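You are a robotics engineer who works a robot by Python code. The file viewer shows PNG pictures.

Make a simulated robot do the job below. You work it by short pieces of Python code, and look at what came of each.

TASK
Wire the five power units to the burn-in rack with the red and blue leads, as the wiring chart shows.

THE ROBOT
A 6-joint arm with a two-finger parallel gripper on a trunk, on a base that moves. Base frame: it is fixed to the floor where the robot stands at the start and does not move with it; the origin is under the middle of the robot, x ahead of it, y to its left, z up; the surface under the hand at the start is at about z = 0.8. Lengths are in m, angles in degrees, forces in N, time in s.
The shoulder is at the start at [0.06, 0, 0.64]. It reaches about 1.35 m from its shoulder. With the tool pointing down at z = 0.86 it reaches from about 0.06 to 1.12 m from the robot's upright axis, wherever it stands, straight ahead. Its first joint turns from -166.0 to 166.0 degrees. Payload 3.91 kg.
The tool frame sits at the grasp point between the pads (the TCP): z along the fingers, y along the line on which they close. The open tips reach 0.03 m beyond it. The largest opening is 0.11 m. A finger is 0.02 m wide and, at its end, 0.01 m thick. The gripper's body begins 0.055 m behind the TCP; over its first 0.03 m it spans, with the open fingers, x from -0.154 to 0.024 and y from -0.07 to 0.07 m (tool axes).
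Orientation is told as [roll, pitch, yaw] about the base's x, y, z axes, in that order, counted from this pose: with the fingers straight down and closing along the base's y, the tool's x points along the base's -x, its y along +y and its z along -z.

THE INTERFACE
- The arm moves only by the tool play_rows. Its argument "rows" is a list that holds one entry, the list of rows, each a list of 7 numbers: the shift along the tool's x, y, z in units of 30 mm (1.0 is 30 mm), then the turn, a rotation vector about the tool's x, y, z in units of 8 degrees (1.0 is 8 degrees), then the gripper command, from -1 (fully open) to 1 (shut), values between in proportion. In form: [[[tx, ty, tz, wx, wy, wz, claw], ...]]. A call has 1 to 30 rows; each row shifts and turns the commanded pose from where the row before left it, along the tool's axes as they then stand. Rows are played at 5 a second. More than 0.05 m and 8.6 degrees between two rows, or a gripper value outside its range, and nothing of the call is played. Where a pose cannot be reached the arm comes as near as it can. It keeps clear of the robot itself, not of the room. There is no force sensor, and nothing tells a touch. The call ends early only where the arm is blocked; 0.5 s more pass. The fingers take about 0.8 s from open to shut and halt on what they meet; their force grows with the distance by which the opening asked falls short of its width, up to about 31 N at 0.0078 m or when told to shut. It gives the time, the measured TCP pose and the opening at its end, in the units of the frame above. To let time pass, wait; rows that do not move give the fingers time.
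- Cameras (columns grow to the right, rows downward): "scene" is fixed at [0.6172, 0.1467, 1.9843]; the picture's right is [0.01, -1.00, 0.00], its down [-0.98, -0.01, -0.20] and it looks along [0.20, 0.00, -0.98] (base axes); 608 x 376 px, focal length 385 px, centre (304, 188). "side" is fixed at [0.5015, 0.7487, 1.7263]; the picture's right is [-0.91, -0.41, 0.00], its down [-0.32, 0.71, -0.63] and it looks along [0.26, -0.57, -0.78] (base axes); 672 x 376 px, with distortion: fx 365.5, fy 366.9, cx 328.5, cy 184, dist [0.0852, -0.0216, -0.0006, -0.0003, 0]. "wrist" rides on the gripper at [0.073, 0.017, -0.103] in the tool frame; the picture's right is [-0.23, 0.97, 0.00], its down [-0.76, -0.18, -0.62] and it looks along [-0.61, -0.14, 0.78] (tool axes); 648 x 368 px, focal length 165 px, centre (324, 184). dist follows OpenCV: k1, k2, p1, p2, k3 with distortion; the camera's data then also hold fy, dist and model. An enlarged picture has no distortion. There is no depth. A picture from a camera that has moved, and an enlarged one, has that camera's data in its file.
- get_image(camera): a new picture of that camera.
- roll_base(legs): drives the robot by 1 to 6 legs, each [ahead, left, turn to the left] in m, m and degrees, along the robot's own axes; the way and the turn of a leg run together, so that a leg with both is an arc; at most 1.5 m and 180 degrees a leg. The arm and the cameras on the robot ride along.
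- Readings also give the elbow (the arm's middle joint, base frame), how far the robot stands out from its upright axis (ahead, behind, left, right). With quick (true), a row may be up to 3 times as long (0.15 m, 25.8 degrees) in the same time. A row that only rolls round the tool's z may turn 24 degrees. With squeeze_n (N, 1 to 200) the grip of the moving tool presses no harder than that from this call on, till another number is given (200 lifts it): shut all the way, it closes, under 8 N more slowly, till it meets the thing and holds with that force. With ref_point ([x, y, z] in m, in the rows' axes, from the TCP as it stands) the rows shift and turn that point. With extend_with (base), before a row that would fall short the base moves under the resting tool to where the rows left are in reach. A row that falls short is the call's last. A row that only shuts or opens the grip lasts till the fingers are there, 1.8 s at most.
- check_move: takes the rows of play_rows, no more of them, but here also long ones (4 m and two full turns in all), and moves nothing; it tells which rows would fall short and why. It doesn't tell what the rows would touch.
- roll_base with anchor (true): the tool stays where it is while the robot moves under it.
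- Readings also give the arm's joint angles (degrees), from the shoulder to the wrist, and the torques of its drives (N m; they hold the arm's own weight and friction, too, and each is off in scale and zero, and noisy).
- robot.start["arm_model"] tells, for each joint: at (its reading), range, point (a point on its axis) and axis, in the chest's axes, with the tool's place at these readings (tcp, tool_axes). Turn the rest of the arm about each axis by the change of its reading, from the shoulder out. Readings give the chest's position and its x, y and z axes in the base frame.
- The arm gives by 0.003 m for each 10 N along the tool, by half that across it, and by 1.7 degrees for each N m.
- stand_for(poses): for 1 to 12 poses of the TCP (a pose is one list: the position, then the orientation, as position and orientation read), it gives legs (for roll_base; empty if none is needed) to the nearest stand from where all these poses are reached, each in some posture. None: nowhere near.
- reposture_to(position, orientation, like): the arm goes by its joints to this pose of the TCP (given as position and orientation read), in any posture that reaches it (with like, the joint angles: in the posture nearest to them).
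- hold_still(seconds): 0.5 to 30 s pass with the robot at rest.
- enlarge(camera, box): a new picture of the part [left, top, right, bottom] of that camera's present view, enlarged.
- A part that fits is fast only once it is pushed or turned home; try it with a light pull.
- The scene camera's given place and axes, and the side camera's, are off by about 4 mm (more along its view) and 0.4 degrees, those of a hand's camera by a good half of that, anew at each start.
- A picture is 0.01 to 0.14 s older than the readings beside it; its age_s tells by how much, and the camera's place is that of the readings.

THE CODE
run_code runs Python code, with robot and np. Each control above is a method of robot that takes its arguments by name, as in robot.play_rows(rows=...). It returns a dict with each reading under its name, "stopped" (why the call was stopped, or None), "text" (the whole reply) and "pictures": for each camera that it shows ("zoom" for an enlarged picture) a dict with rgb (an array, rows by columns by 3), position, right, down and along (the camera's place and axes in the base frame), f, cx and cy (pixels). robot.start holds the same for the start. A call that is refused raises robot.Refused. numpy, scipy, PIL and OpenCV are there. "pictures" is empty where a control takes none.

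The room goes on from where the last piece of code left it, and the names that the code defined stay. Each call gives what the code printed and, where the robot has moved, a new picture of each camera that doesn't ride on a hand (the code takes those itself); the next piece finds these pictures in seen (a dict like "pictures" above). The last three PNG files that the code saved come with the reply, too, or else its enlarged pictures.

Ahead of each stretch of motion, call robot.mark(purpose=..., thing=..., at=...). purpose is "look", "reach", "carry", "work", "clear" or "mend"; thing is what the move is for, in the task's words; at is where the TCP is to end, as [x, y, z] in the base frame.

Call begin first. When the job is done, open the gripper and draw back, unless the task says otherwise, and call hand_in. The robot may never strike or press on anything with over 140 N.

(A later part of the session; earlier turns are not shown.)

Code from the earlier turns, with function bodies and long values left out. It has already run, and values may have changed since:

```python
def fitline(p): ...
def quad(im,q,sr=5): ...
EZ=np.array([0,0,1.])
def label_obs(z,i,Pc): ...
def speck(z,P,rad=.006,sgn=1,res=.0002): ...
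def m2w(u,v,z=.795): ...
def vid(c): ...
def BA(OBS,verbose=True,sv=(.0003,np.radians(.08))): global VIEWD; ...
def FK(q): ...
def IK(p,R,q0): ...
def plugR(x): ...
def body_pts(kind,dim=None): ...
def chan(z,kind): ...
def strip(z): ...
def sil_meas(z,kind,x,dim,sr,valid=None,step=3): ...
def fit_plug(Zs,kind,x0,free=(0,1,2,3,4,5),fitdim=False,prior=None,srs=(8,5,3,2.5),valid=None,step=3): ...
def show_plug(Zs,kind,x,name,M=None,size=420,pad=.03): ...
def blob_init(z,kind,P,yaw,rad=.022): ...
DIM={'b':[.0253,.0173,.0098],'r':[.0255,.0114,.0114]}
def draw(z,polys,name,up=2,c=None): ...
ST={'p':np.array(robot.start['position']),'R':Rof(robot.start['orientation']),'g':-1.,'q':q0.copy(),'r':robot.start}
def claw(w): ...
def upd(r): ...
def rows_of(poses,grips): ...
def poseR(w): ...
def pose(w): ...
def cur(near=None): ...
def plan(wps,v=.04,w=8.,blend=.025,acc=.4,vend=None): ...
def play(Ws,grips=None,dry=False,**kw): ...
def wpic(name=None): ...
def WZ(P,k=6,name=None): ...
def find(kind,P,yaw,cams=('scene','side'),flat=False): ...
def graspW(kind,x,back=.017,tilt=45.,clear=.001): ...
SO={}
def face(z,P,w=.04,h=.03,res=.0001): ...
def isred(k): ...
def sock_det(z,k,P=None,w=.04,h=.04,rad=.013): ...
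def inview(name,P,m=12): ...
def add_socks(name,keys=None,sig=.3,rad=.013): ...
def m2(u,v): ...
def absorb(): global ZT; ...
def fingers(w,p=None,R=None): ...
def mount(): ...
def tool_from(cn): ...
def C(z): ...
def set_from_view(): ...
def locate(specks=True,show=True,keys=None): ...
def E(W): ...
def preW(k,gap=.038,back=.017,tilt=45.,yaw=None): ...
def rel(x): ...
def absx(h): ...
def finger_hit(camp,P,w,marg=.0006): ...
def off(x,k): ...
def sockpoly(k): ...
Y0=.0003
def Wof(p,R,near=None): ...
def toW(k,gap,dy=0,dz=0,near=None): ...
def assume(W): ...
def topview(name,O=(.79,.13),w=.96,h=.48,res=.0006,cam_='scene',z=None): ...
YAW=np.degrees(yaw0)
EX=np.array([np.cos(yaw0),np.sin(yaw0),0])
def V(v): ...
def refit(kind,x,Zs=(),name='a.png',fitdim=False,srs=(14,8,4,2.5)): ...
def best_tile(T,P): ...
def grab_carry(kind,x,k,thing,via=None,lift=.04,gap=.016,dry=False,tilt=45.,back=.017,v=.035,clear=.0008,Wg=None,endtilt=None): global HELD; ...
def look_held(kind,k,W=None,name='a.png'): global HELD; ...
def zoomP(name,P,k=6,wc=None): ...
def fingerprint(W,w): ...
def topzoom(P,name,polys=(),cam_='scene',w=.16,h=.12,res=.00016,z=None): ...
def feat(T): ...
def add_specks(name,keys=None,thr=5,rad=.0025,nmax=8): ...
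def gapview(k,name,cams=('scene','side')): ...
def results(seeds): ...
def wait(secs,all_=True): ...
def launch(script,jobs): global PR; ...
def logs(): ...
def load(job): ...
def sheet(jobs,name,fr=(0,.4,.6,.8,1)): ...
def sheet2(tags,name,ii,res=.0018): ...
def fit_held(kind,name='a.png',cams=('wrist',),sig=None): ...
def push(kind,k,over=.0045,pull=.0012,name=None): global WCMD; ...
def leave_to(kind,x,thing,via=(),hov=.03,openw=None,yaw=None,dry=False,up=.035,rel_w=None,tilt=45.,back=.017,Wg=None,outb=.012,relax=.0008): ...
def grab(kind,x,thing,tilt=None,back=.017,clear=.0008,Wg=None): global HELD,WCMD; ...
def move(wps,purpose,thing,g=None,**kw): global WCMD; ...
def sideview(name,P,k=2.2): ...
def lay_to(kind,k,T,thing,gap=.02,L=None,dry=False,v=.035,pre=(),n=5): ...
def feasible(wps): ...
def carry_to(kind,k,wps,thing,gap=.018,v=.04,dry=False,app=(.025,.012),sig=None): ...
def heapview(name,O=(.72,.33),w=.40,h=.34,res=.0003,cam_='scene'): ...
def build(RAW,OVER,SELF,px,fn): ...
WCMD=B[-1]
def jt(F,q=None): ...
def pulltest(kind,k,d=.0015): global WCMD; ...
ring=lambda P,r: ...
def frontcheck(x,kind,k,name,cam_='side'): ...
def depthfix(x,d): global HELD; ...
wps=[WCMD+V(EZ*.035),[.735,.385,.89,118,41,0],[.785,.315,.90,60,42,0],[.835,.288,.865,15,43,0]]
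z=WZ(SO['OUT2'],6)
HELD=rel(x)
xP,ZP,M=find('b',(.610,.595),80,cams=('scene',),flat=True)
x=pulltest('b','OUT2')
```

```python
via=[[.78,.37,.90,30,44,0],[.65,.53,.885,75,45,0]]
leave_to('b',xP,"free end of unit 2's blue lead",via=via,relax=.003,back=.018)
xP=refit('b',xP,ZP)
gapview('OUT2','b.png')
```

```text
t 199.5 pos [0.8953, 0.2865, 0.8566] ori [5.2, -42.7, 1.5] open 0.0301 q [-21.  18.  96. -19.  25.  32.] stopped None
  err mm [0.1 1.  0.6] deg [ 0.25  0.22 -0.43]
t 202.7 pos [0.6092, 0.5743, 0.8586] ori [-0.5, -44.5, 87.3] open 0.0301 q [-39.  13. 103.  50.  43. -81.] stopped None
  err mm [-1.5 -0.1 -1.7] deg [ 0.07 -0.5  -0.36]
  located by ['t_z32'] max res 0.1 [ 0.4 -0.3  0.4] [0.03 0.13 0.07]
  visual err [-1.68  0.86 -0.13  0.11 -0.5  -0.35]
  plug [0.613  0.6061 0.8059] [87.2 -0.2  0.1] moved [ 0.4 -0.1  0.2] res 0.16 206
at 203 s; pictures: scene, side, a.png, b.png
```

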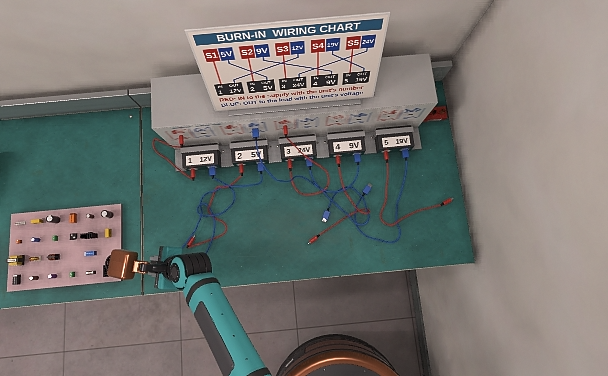

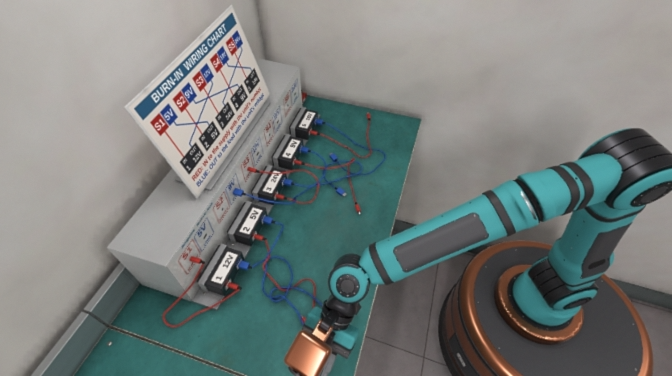

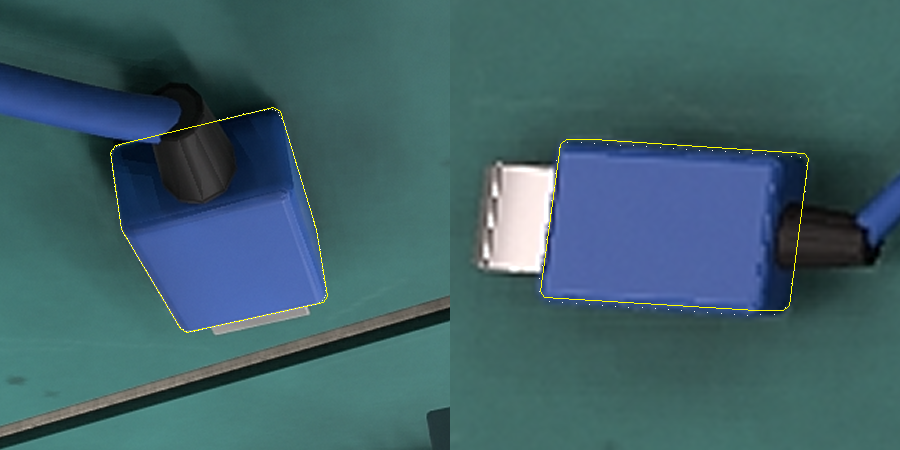

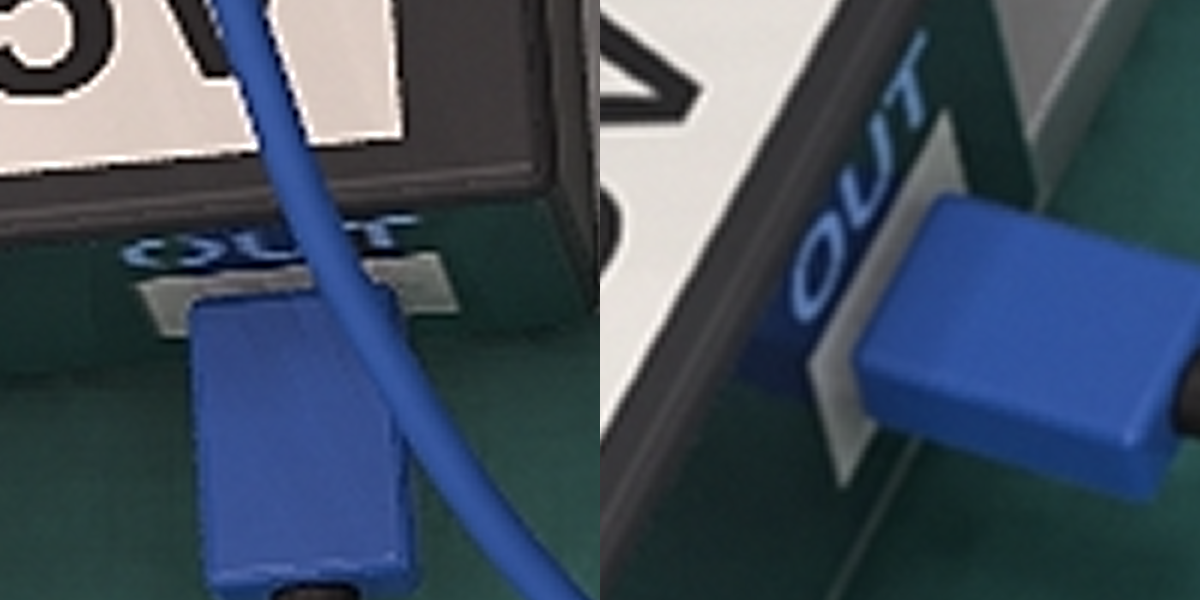

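```python
ok=grab('b',xP,"free end of unit 2's blue lead",tilt=45.5,back=.018)
if ok:
    x=carry_to('b','L1',[WCMD+V(EZ*.04),[.70,.575,.95,55,45.5,0],[.82,.515,.99,18,45.5,0],[.88,.455,.965,7,45.5,0]],"unit 2's blue lead to the 5 V load",gap=.02)
    sideview('b.png',[.80,.44,.84],k=2.6)
    z=WZ(SO['L1'],6); draw(z,[sockpoly('L1')],'c.png')
```

```text
t 204.2 pos [0.6118, 0.5708, 0.8284] ori [0.6, -45.7, 86.6] open 0.0169 q [-38.  14. 105.  55.  41. -86.] stopped None
  err mm [ 0.3 -2.9 -1.4] deg [-0.13  0.2   0.42]
t 208.0 pos [0.9324, 0.4377, 0.9543] ori [0.8, -45.2, 5.8] open 0.0169 q [-30.  25.  76. -26.  39.  38.] stopped None
  err mm [ 0.7 -1.3 -0.7] deg [ 0.32 -0.09  0.56]
  located by ['S2', 'L3', 'S4', 'L4'] max res 2.1 [ 0.6 -0.4 -1.4] [ 0.06 -0.05 -0.05]
  visual err [ 1.42 -0.42 -1.1   0.2  -0.14  0.45]
  held: tool pos [ 0.81  2.39 28.25] shift [  6.4   2.1 -11.6] ypr [0.18 4.5  0.44] res 0.19 82
  offset from L1 [-31.38   1.52   2.51]
at 208 s; pictures: scene, side, a.png, b.png, c.png
```

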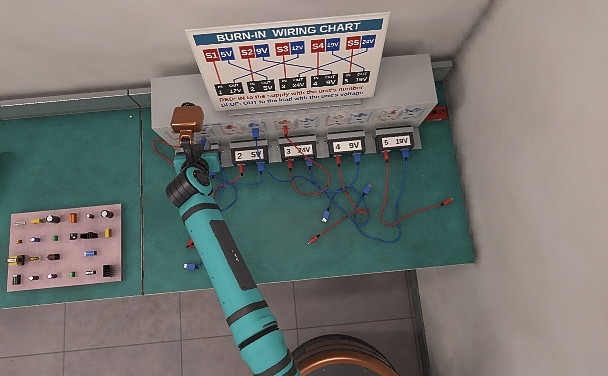

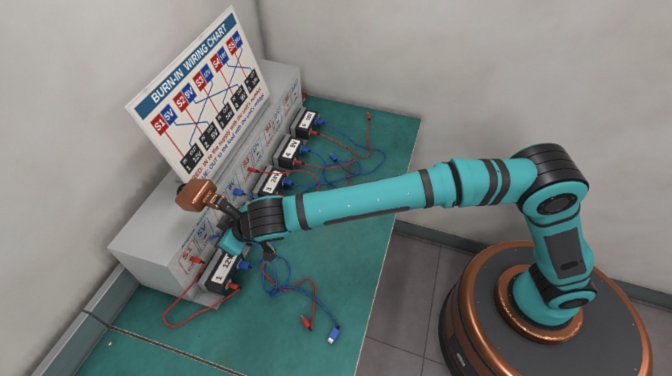

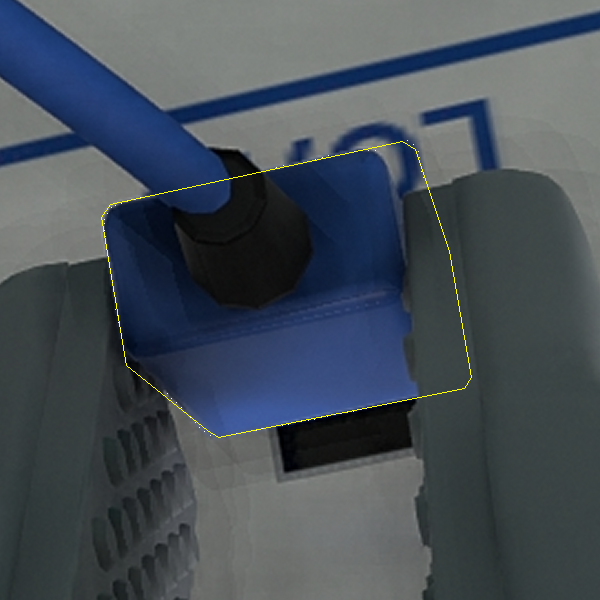

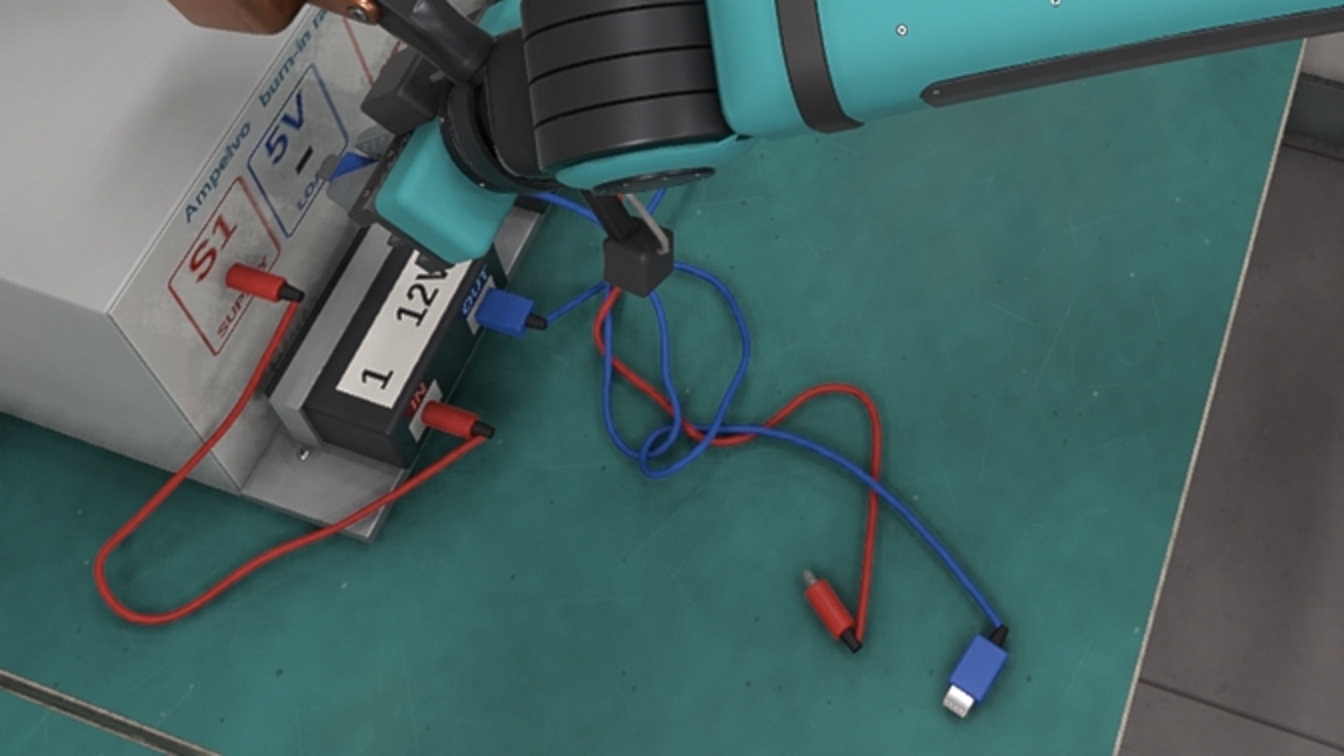

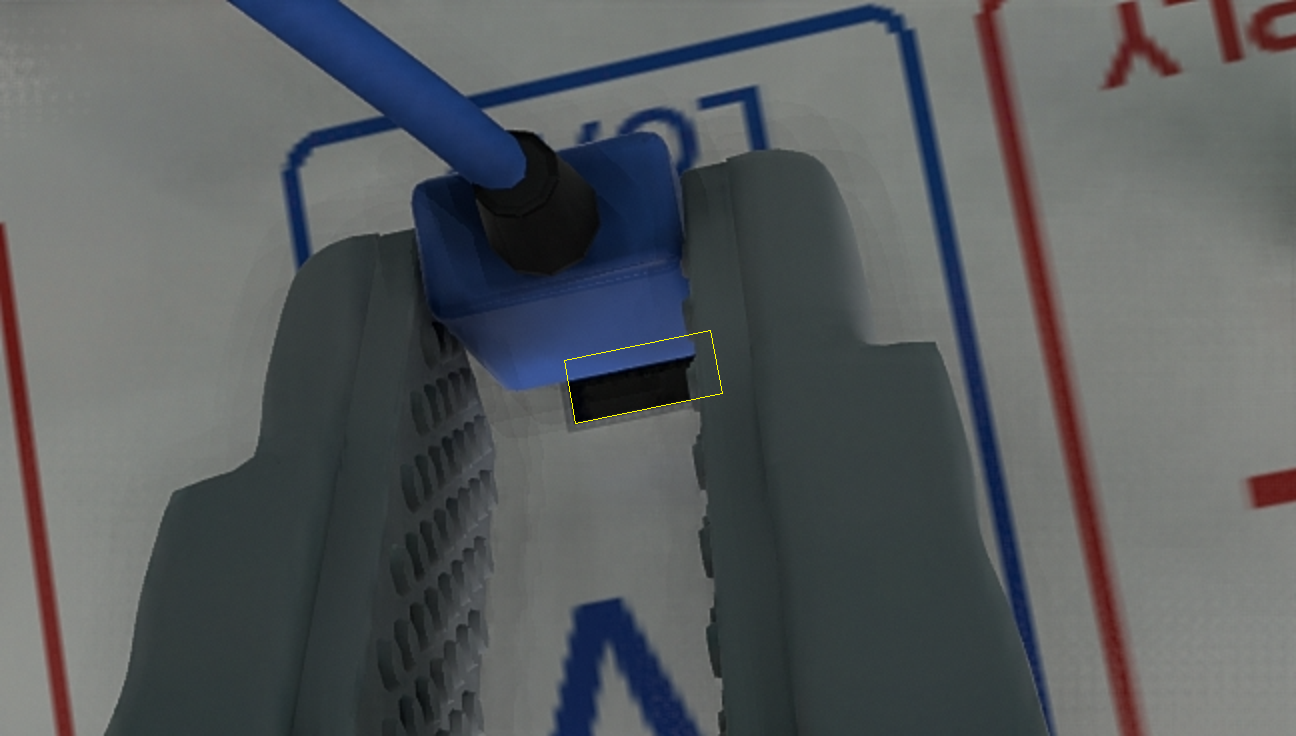

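```python
def heldguess(px,pz,tilt):
    t=np.radians(tilt); f=np.array([-np.cos(t),0,np.sin(t)]); yv=np.array([0,1.,0]); return (np.array([px*1e-3,Y0,pz*1e-3]),np.c_[f,yv,np.cross(f,yv)])
def fit_narrow(kind,h,name='a.png',srs=(5,3,2.5),sig=(.0006,.0004,.001,.004,.03,.006)):
    x0=absx(h); w=DIM[kind][1]; Zs=[zoomP('wrist',x0[:3]-plugR(x0)[:,0]*.012,wc=ST['wc'])]
    val=lambda z,P,B: not finger_hit(C(z)['position'],P,w)
    x,d,e,n,M=fit_plug(Zs,kind,x0,prior=(x0,np.array(sig)),valid=val,srs=srs)
    hh=rel(x); print('  held',(hh[0]*1e3).round(2),'ypr',(np.degrees(x[3:])-[YAW,0,0]).round(2),'res',round(e,2),n)
    if name: show_plug(Zs,kind,x,name,M,size=600,pad=.02)
    return x
x=fit_narrow('b',heldguess(-6.6,39.6,45.3)); print(off(x,'L1'))
frontcheck(x,'b','L1','b.png')
```

```text
held [-6.21  0.11 40.08] ypr [0.98 0.22 0.52] res 0.14 82
[-18.04  -0.68  -0.87]
at 208 s; pictures: a.png, b.png
```

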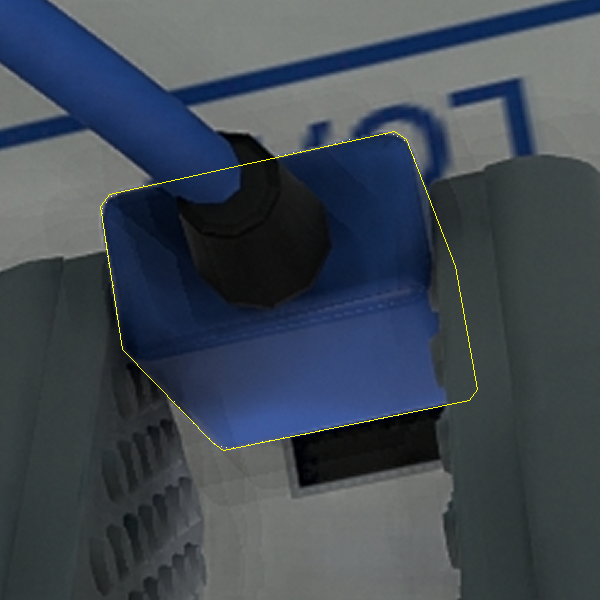

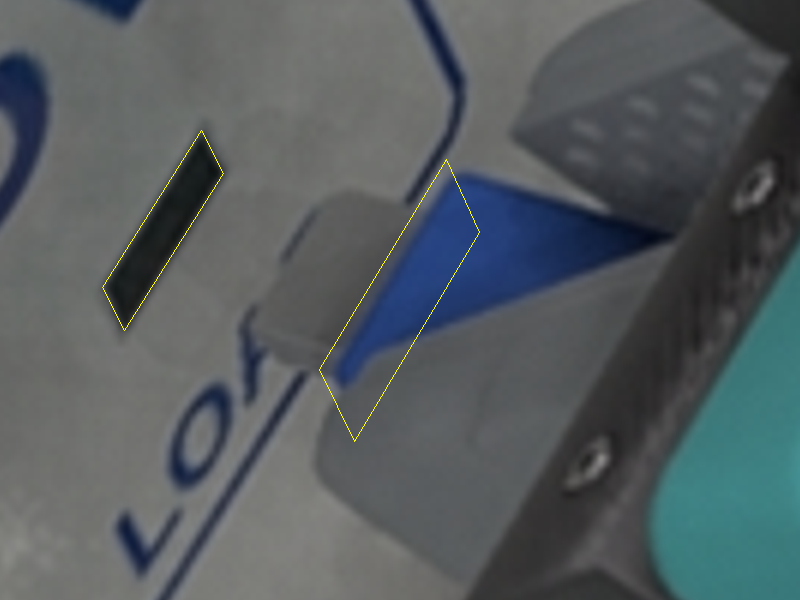

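```python
x=depthfix(x,-.0006); H0=HELD
x=push('b','L1',over=.0045,pull=.0022)
print(jt(-EX*4).round(2))
x=fit_narrow('b',H0,None); print(off(x,'L1'))
gapview('L1','a.png',cams=('side',))
heapview('b.png',O=(.76,.42),w=.36,h=.36,res=.0003,cam_='side')
xP,ZP,M=find('b',(.609,.492),82,cams=('side',),flat=True)
```

```text
t 210.4 pos [0.9504, 0.4403, 0.9536] ori [0.1, -45.7, 5.5] open 0.0169 q [-30.  26.  73. -27.  40.  39.] stopped None
  err mm [ 1.3 -1.3 -0.8] deg [0.29 0.32 0.14]
  torque change [0.19 0.66 0.06 4.21 0.45 2.14 0.03]
  located by ['S2', 'L3', 'S4'] max res 0.2 [ 0.2 -0.2 -0.2] [ 0.05  0.07 -0.03]
  visual err [ 1.85  0.29 -0.08  0.26  0.27  0.1 ]
  held: tool pos [-6.11  0.11 39.59] shift [-0.2 -0.1  0. ] ypr [ 0.05 -0.69 -0.02] res 0.09 90
  offset from L1 [-0.18  0.11  0.12]
[-1.38 -1.07  0.79  0.27  0.53  0.  ]
  held [-6.24  0.12 39.79] ypr [ 0.18 -0.77 -0.05] res 0.09 96
[0.05 0.12 0.07]
b [0.61   0.5033 0.8057] [81.9  0.  -0. ] res 0.19 70
at 210 s; pictures: scene, side, a.png, b.png
```

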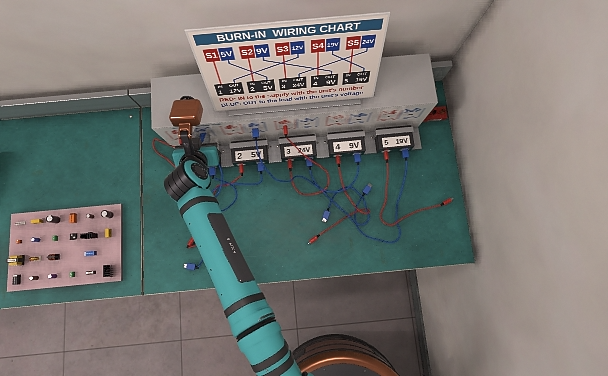

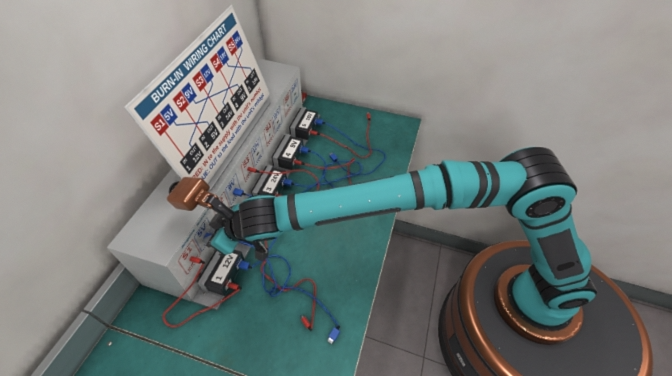

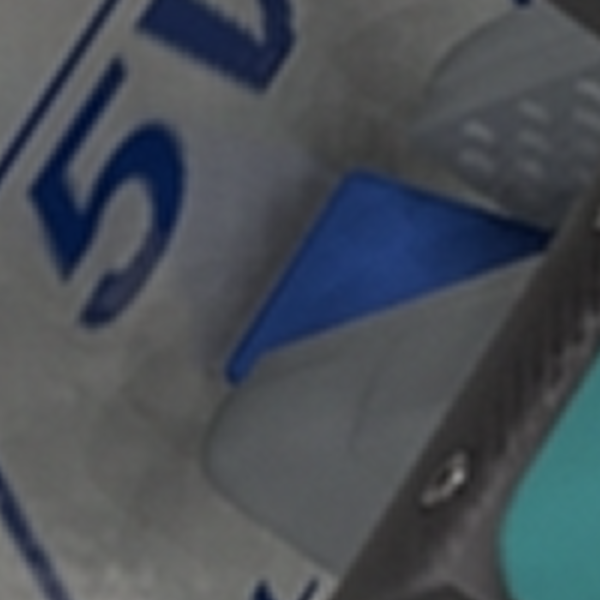

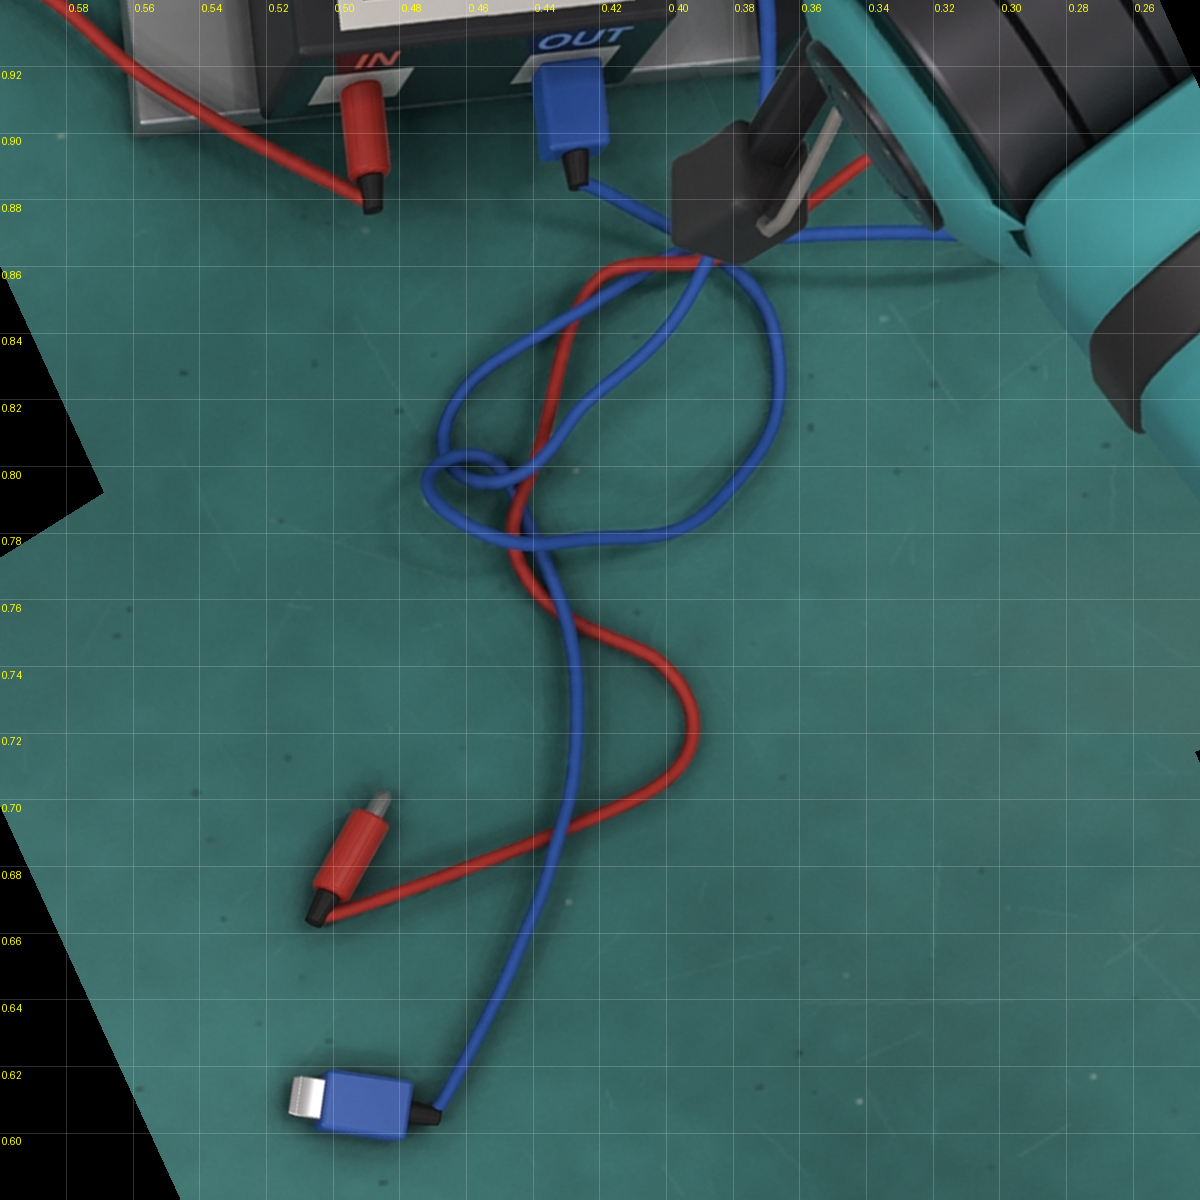

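```python
via=[[.80,.45,.96,30,45,0],[.65,.48,.89,72,45,0]]
leave_to('b',xP,"free end of unit 1's blue lead",via=via,relax=.0022,back=.018,up=.025,outb=.03)
xP=refit('b',xP,ZP)
gapview('L1','b.png')
heapview('c.png',O=(.84,.40),w=.3,h=.26,res=.00025,cam_='scene')
```

```text
t 211.1 pos [0.9496, 0.4402, 0.9533] ori [0.0, -45.2, 5.1] open 0.0298 q [-30.  27.  73. -27.  41.  39.] stopped None
  err mm [-1.9 -1.8 -1.3] deg [-0.18 -0.18  0.07]
t 214.3 pos [0.6045, 0.4714, 0.8605] ori [0.1, -44.8, 81.7] open 0.0298 q [-32.   6. 112.  53.  42. -84.] stopped None
  err mm [-1.  -0.1  0.3] deg [-0.15 -0.2   0.07]
  located by ['t_z42', 't_z11', 't_z6', 't_z32', 't_z5'] max res 0.6 [ 0.4 -0.3 -0.8] [-0.11 -0.13 -0.12]
  visual err [-1.89  0.28  0.41 -0.31 -0.22 -0.01]
  plug [0.6097 0.5035 0.8061] [82.1 -0.5  0.3] moved [-0.3  0.3  0.4] res 0.19 207
at 214 s; pictures: scene, side, a.png, b.png, c.png
```

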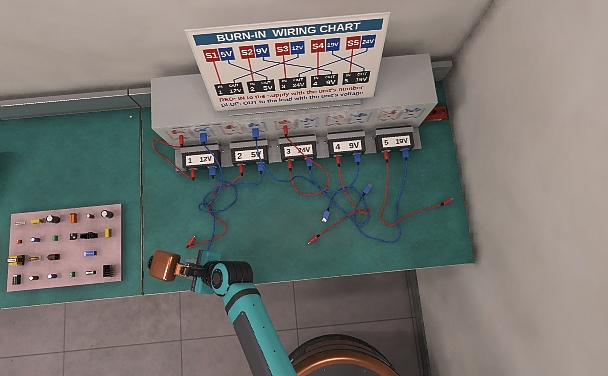

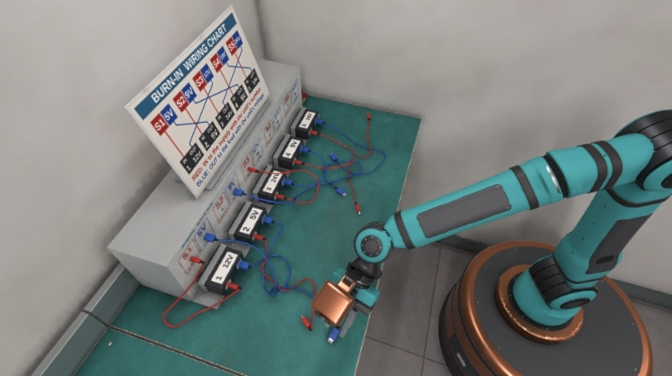

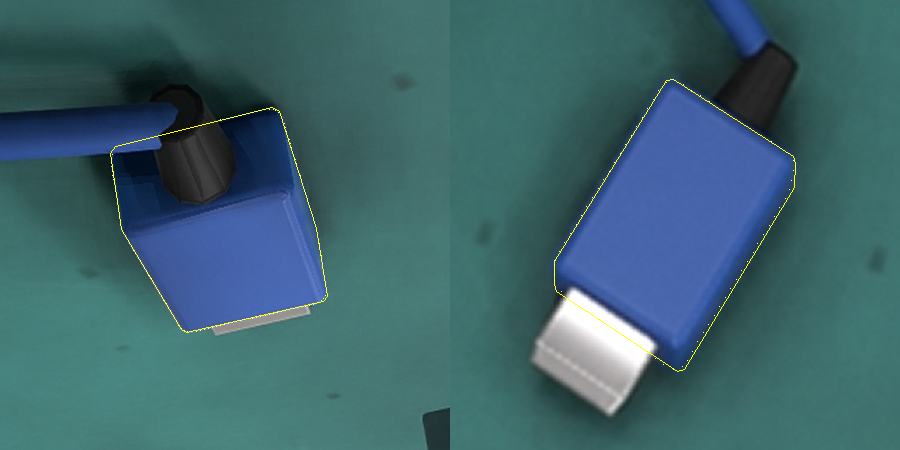

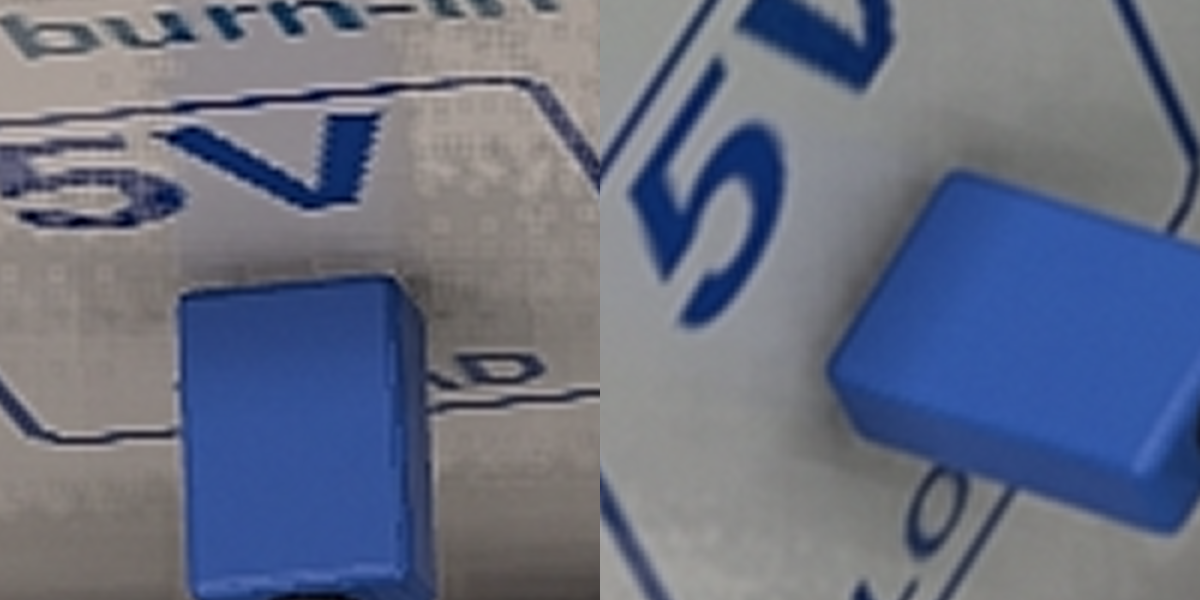

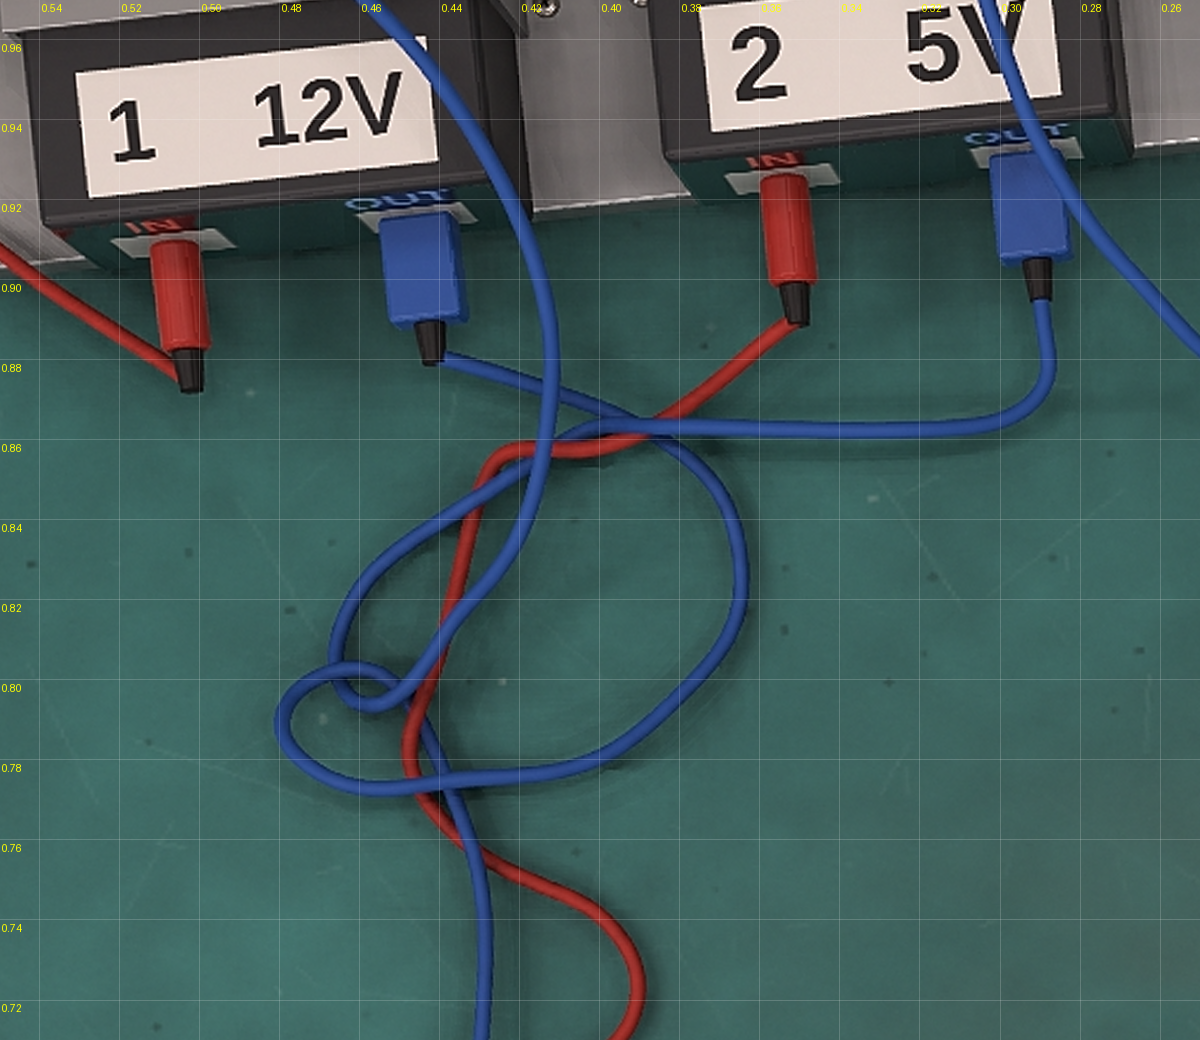

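```python
ok=grab('b',xP,"free end of unit 1's blue lead",tilt=45.5,back=.018)
if ok:
    H0=HELD
    move([WCMD+V(EZ*.04),[.675,.36,.90,55,45.5,0],[.78,.245,.95,22,45.5,0],[.875,.18,.96,7,45.5,0]],'carry',"unit 1's blue lead to the 12 V load",v=.035,blend=.04)
    sideview('a.png',[.84,.36,.84],k=3)
    heapview('b.png',O=(.82,.38),w=.3,h=.3,res=.00025,cam_='scene')
```

```text
t 215.7 pos [0.6067, 0.4723, 0.8283] ori [0.0, -45.4, 82.3] open 0.0168 q [-32.   8. 114.  57.  41. -90.] stopped None
  err mm [ 1.4  0.8 -1.6] deg [ 0.16 -0.1   0.  ]
t 219.2 pos [0.8642, 0.1773, 0.9824] ori [0.1, -45.6, 7.4] open 0.0168 q [-14.   8.  96.  -9.  30.  12.] stopped None
  err mm [ 3.5 -0.8 -0.9] deg [0.47 0.1  0.07]
at 219 s; pictures: scene, side, a.png, b.png
```

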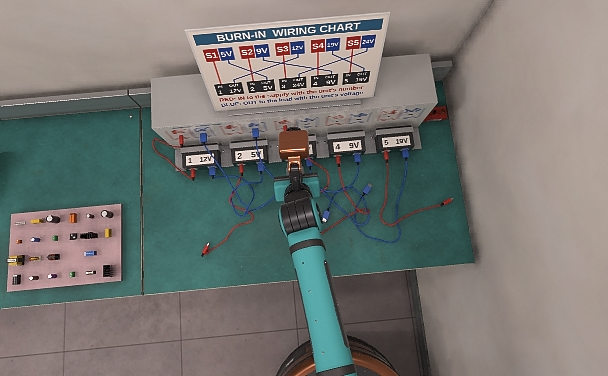

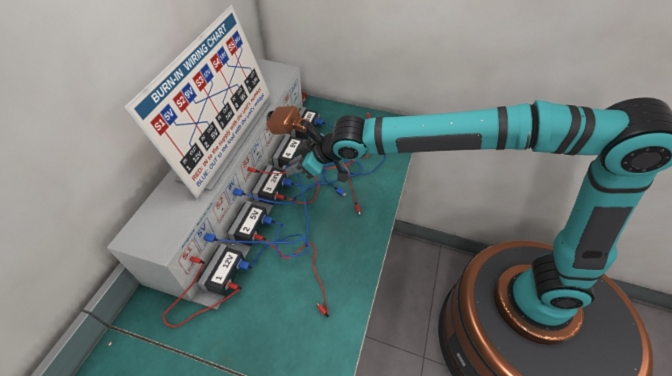

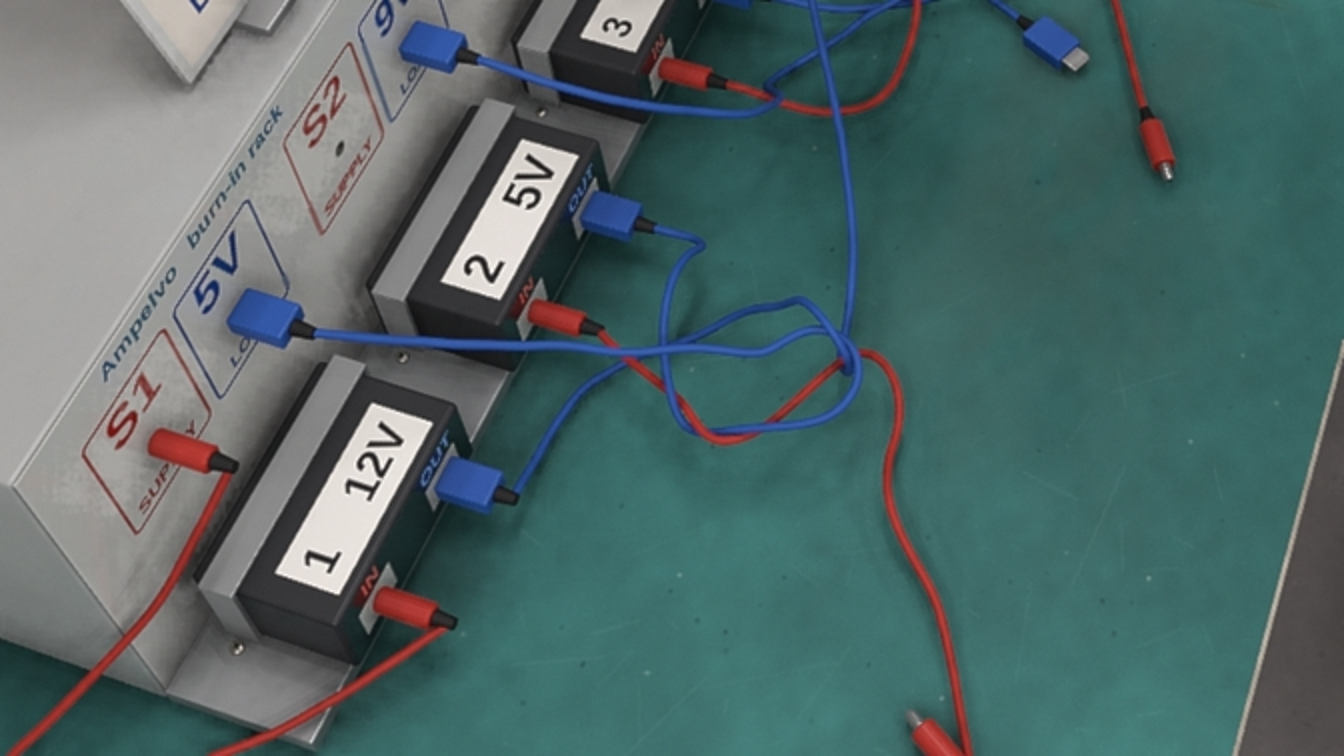

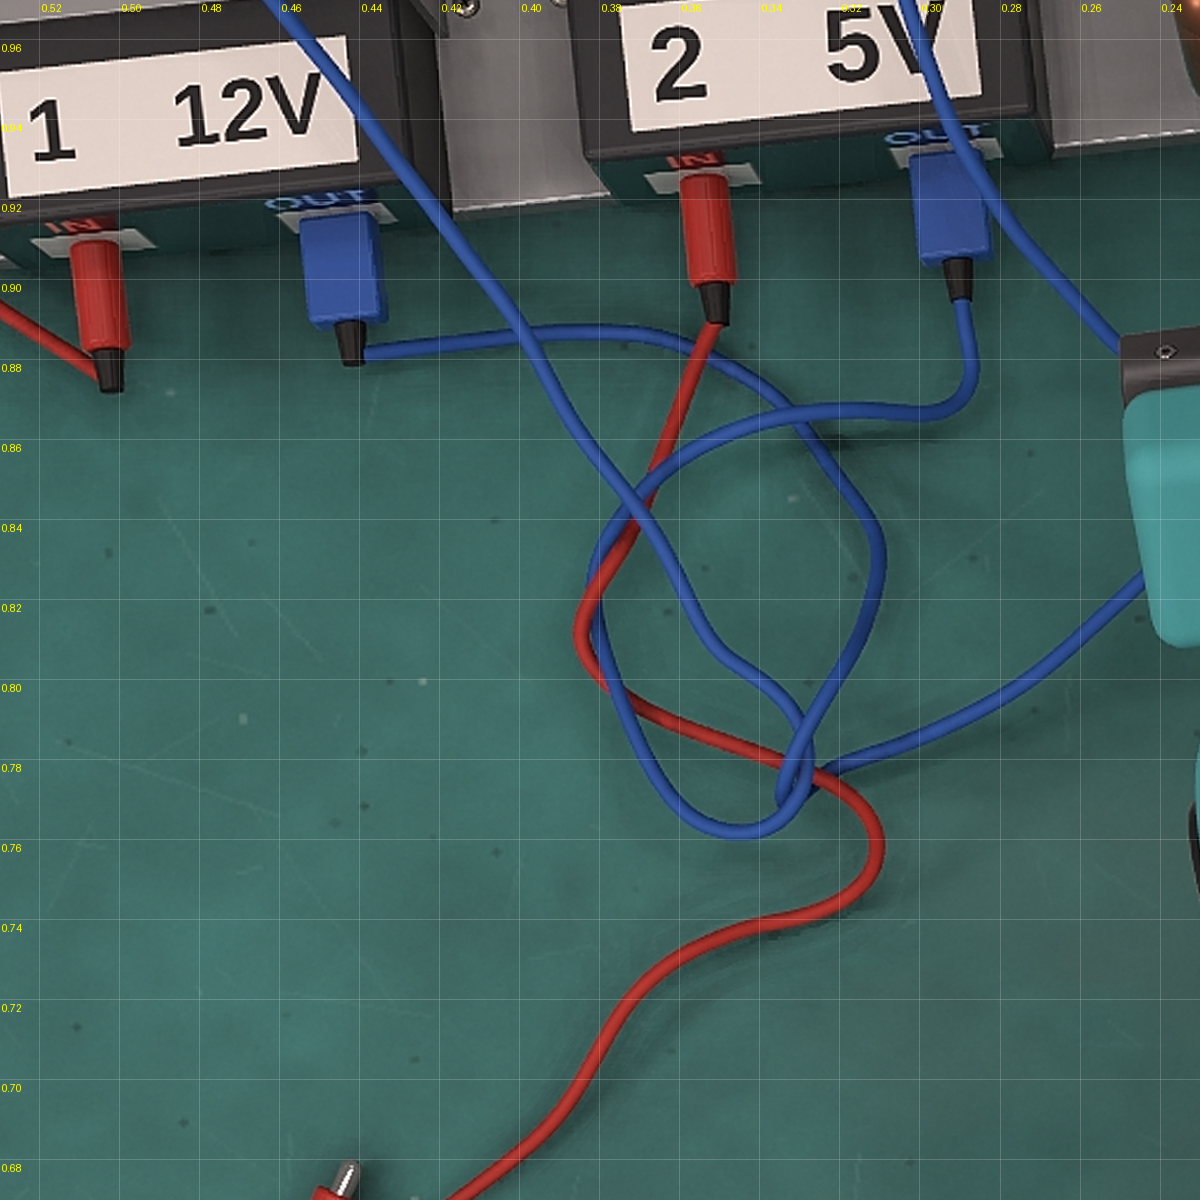

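```python
assume(WCMD); HELD=H0
x=carry_to('b','L3',[],"unit 1's blue lead to the 12 V load",gap=.02,v=.035)
x=fit_narrow('b',H0,'a.png',srs=(7,4,2.5)); HELD=rel(x); print(off(x,'L3'))
frontcheck(x,'b','L3','b.png')
z=WZ(SO['L3'],6); draw(z,[sockpoly('L3')],'c.png')
```

```text
t 221.1 pos [0.9659, 0.141, 0.9547] ori [0.1, -45.0, 6.2] open 0.0168 q [-9. 18. 86. -4. 31.  5.] stopped None
  err mm [ 2.4  0.2 -0.3] deg [0.22 0.03 0.07]
  POSE CHANGED [ 0.0004  0.0001 -0.0002]
  located by ['S2', 'S4', 'L4', 'S5', 'L5'] max res 2.5 [-0.  -0.9  0.2] [ 0.15 -0.07 -0.08]
  visual err [ 3.7   0.45 -0.83  0.25 -0.1   0.03]
  held: tool pos [-1.61  1.37 30.33] shift [ 4.1  1.1 -9.4] ypr [-0.79 -3.74 -0.  ] res 0.31 81
  offset from L3 [-25.82   1.16   2.91]
  held [-7.01 -0.22 39.75] ypr [ 0.35  0.22 -0.2 ] res 0.15 86
[-15.35  -0.38   0.04]
at 222 s; pictures: scene, side, a.png, b.png, c.png
```

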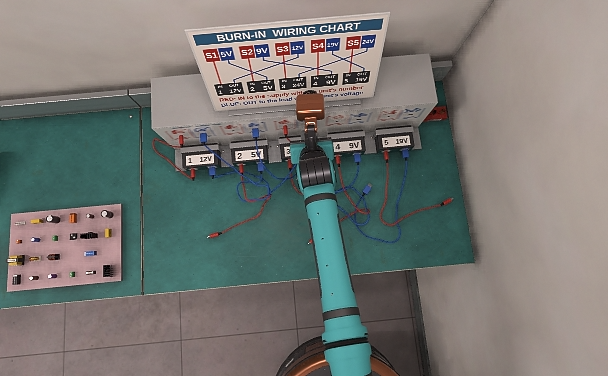

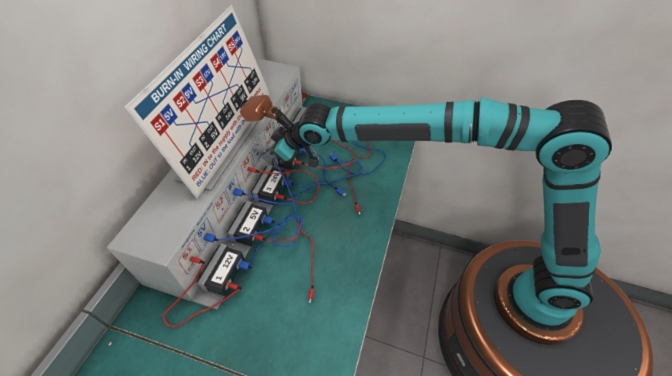

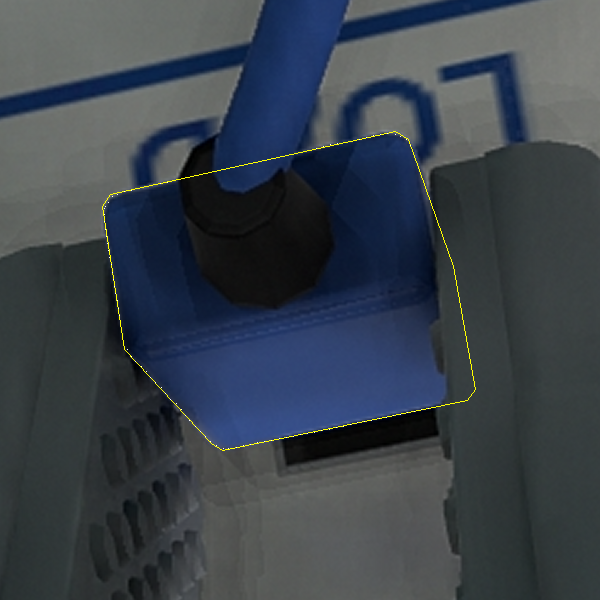

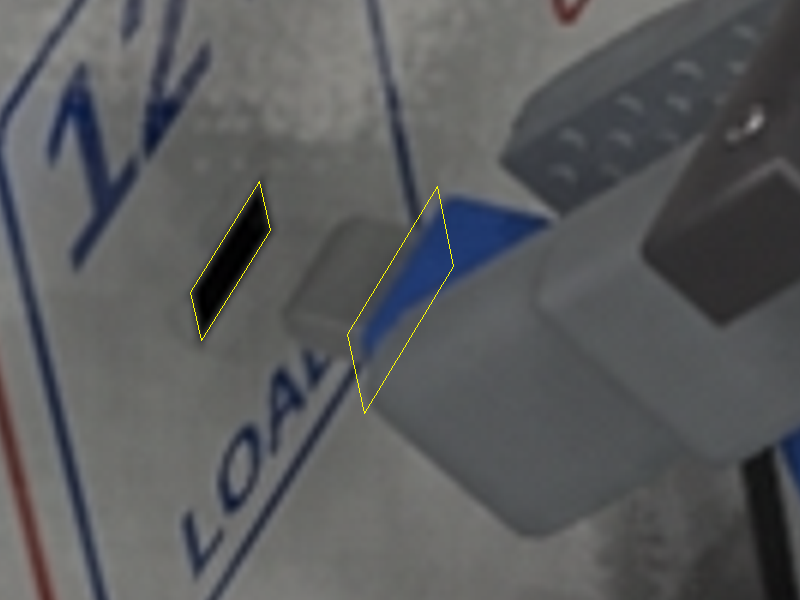

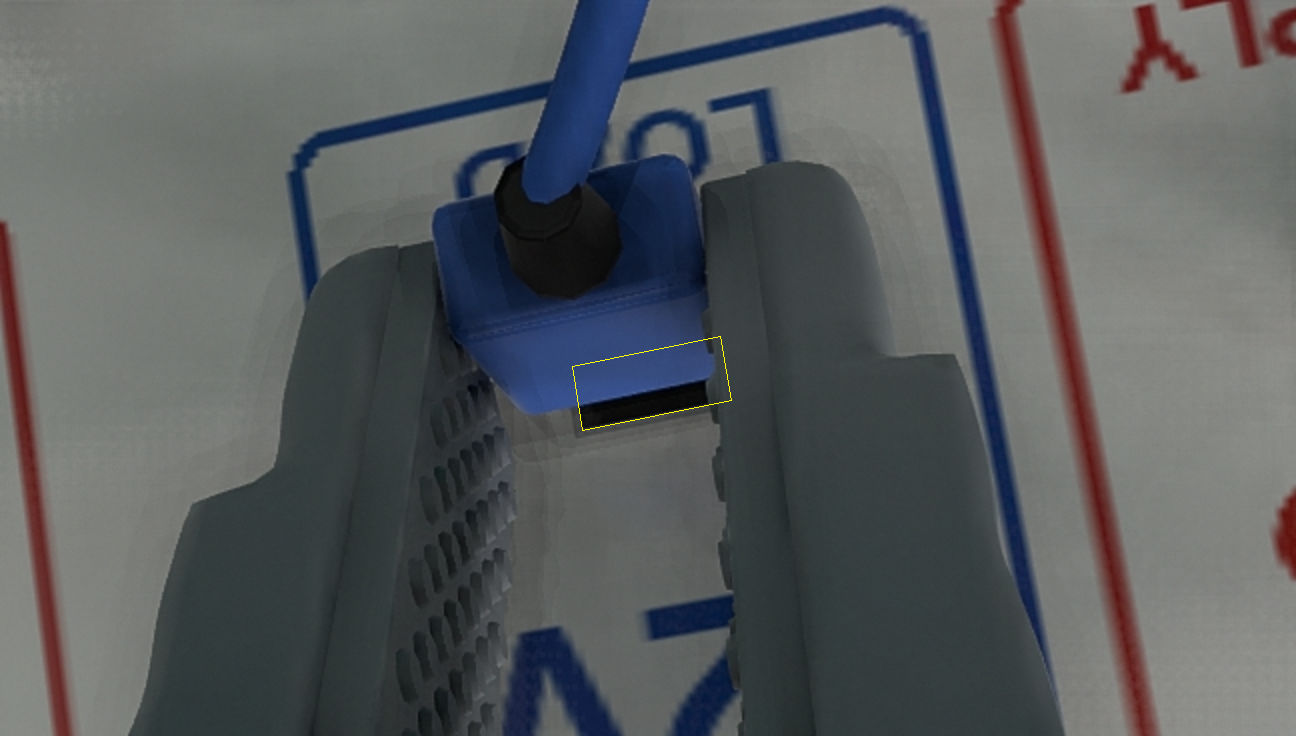

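```python
x=depthfix(x,-.0008); H0=HELD
x=push('b','L3',over=.0045,pull=.002)
print(jt(-EX*4).round(2))
x=fit_narrow('b',H0,None); print(off(x,'L3'))
gapview('L3','a.png',cams=('side',))
heapview('b.png',O=(.80,.35),w=.3,h=.34,res=.00028,cam_='scene')
xP,ZP,M=find('r',(.688,.425),110)
show_plug(ZP,'r',xP,'c.png',M,size=500,pad=.035)
```

```text
t 224.8 pos [0.9823, 0.1429, 0.9531] ori [0.0, -45.6, 5.8] open 0.0168 q [-9. 19. 84. -5. 31.  6.] stopped None
  err mm [ 1.4 -0.4 -0.6] deg [-0.14  0.51 -0.23]
  torque change [ 0.01  0.14 -0.55  4.91  0.22  2.36 -0.03]
  POSE CHANGED [-0.0005 -0.0002 -0.0001]
  POSE CHANGED [-0.0012 -0.001   0.0006]
  POSE CHANGED [-0.0012 -0.001   0.0006]
  POSE CHANGED [-0.0012 -0.001   0.0006]
  POSE CHANGED [-0.0012 -0.001   0.0006]
  POSE CHANGED [-0.0012 -0.001   0.0006]
  POSE CHANGED [-0.0012 -0.001   0.0006]
  located by ['S2', 'S4', 'L4', 'S5', 'L5'] max res 2.9 [ 0.2 -0.  -0.7] [ 0.01 -0.05  0.01]
  visual err [ 1.65  0.32 -0.1  -0.14  0.47 -0.15]
  POSE CHANGED [-0.0012 -0.001   0.0006]
  held: tool pos [-6.62 -0.12 39.16] shift [0.  0.  0.1] ypr [-0.22 -0.24 -0.37] res 0.12 99
  offset from L3 [-0.25  0.13 -0.02]
[-0.18 -1.17  1.    0.04  0.67  0.  ]
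  POSE CHANGED [-0.0012 -0.001   0.0006]
  held [-6.66 -0.12 39.22] ypr [-0.16 -0.26 -0.36] res 0.11 95
[-0.18  0.13 -0.04]
r [0.726  0.4464 0.8072] [108.8  -0.4   0. ] res 0.29 94
at 226 s; pictures: scene, side, a.png, b.png, c.png
```

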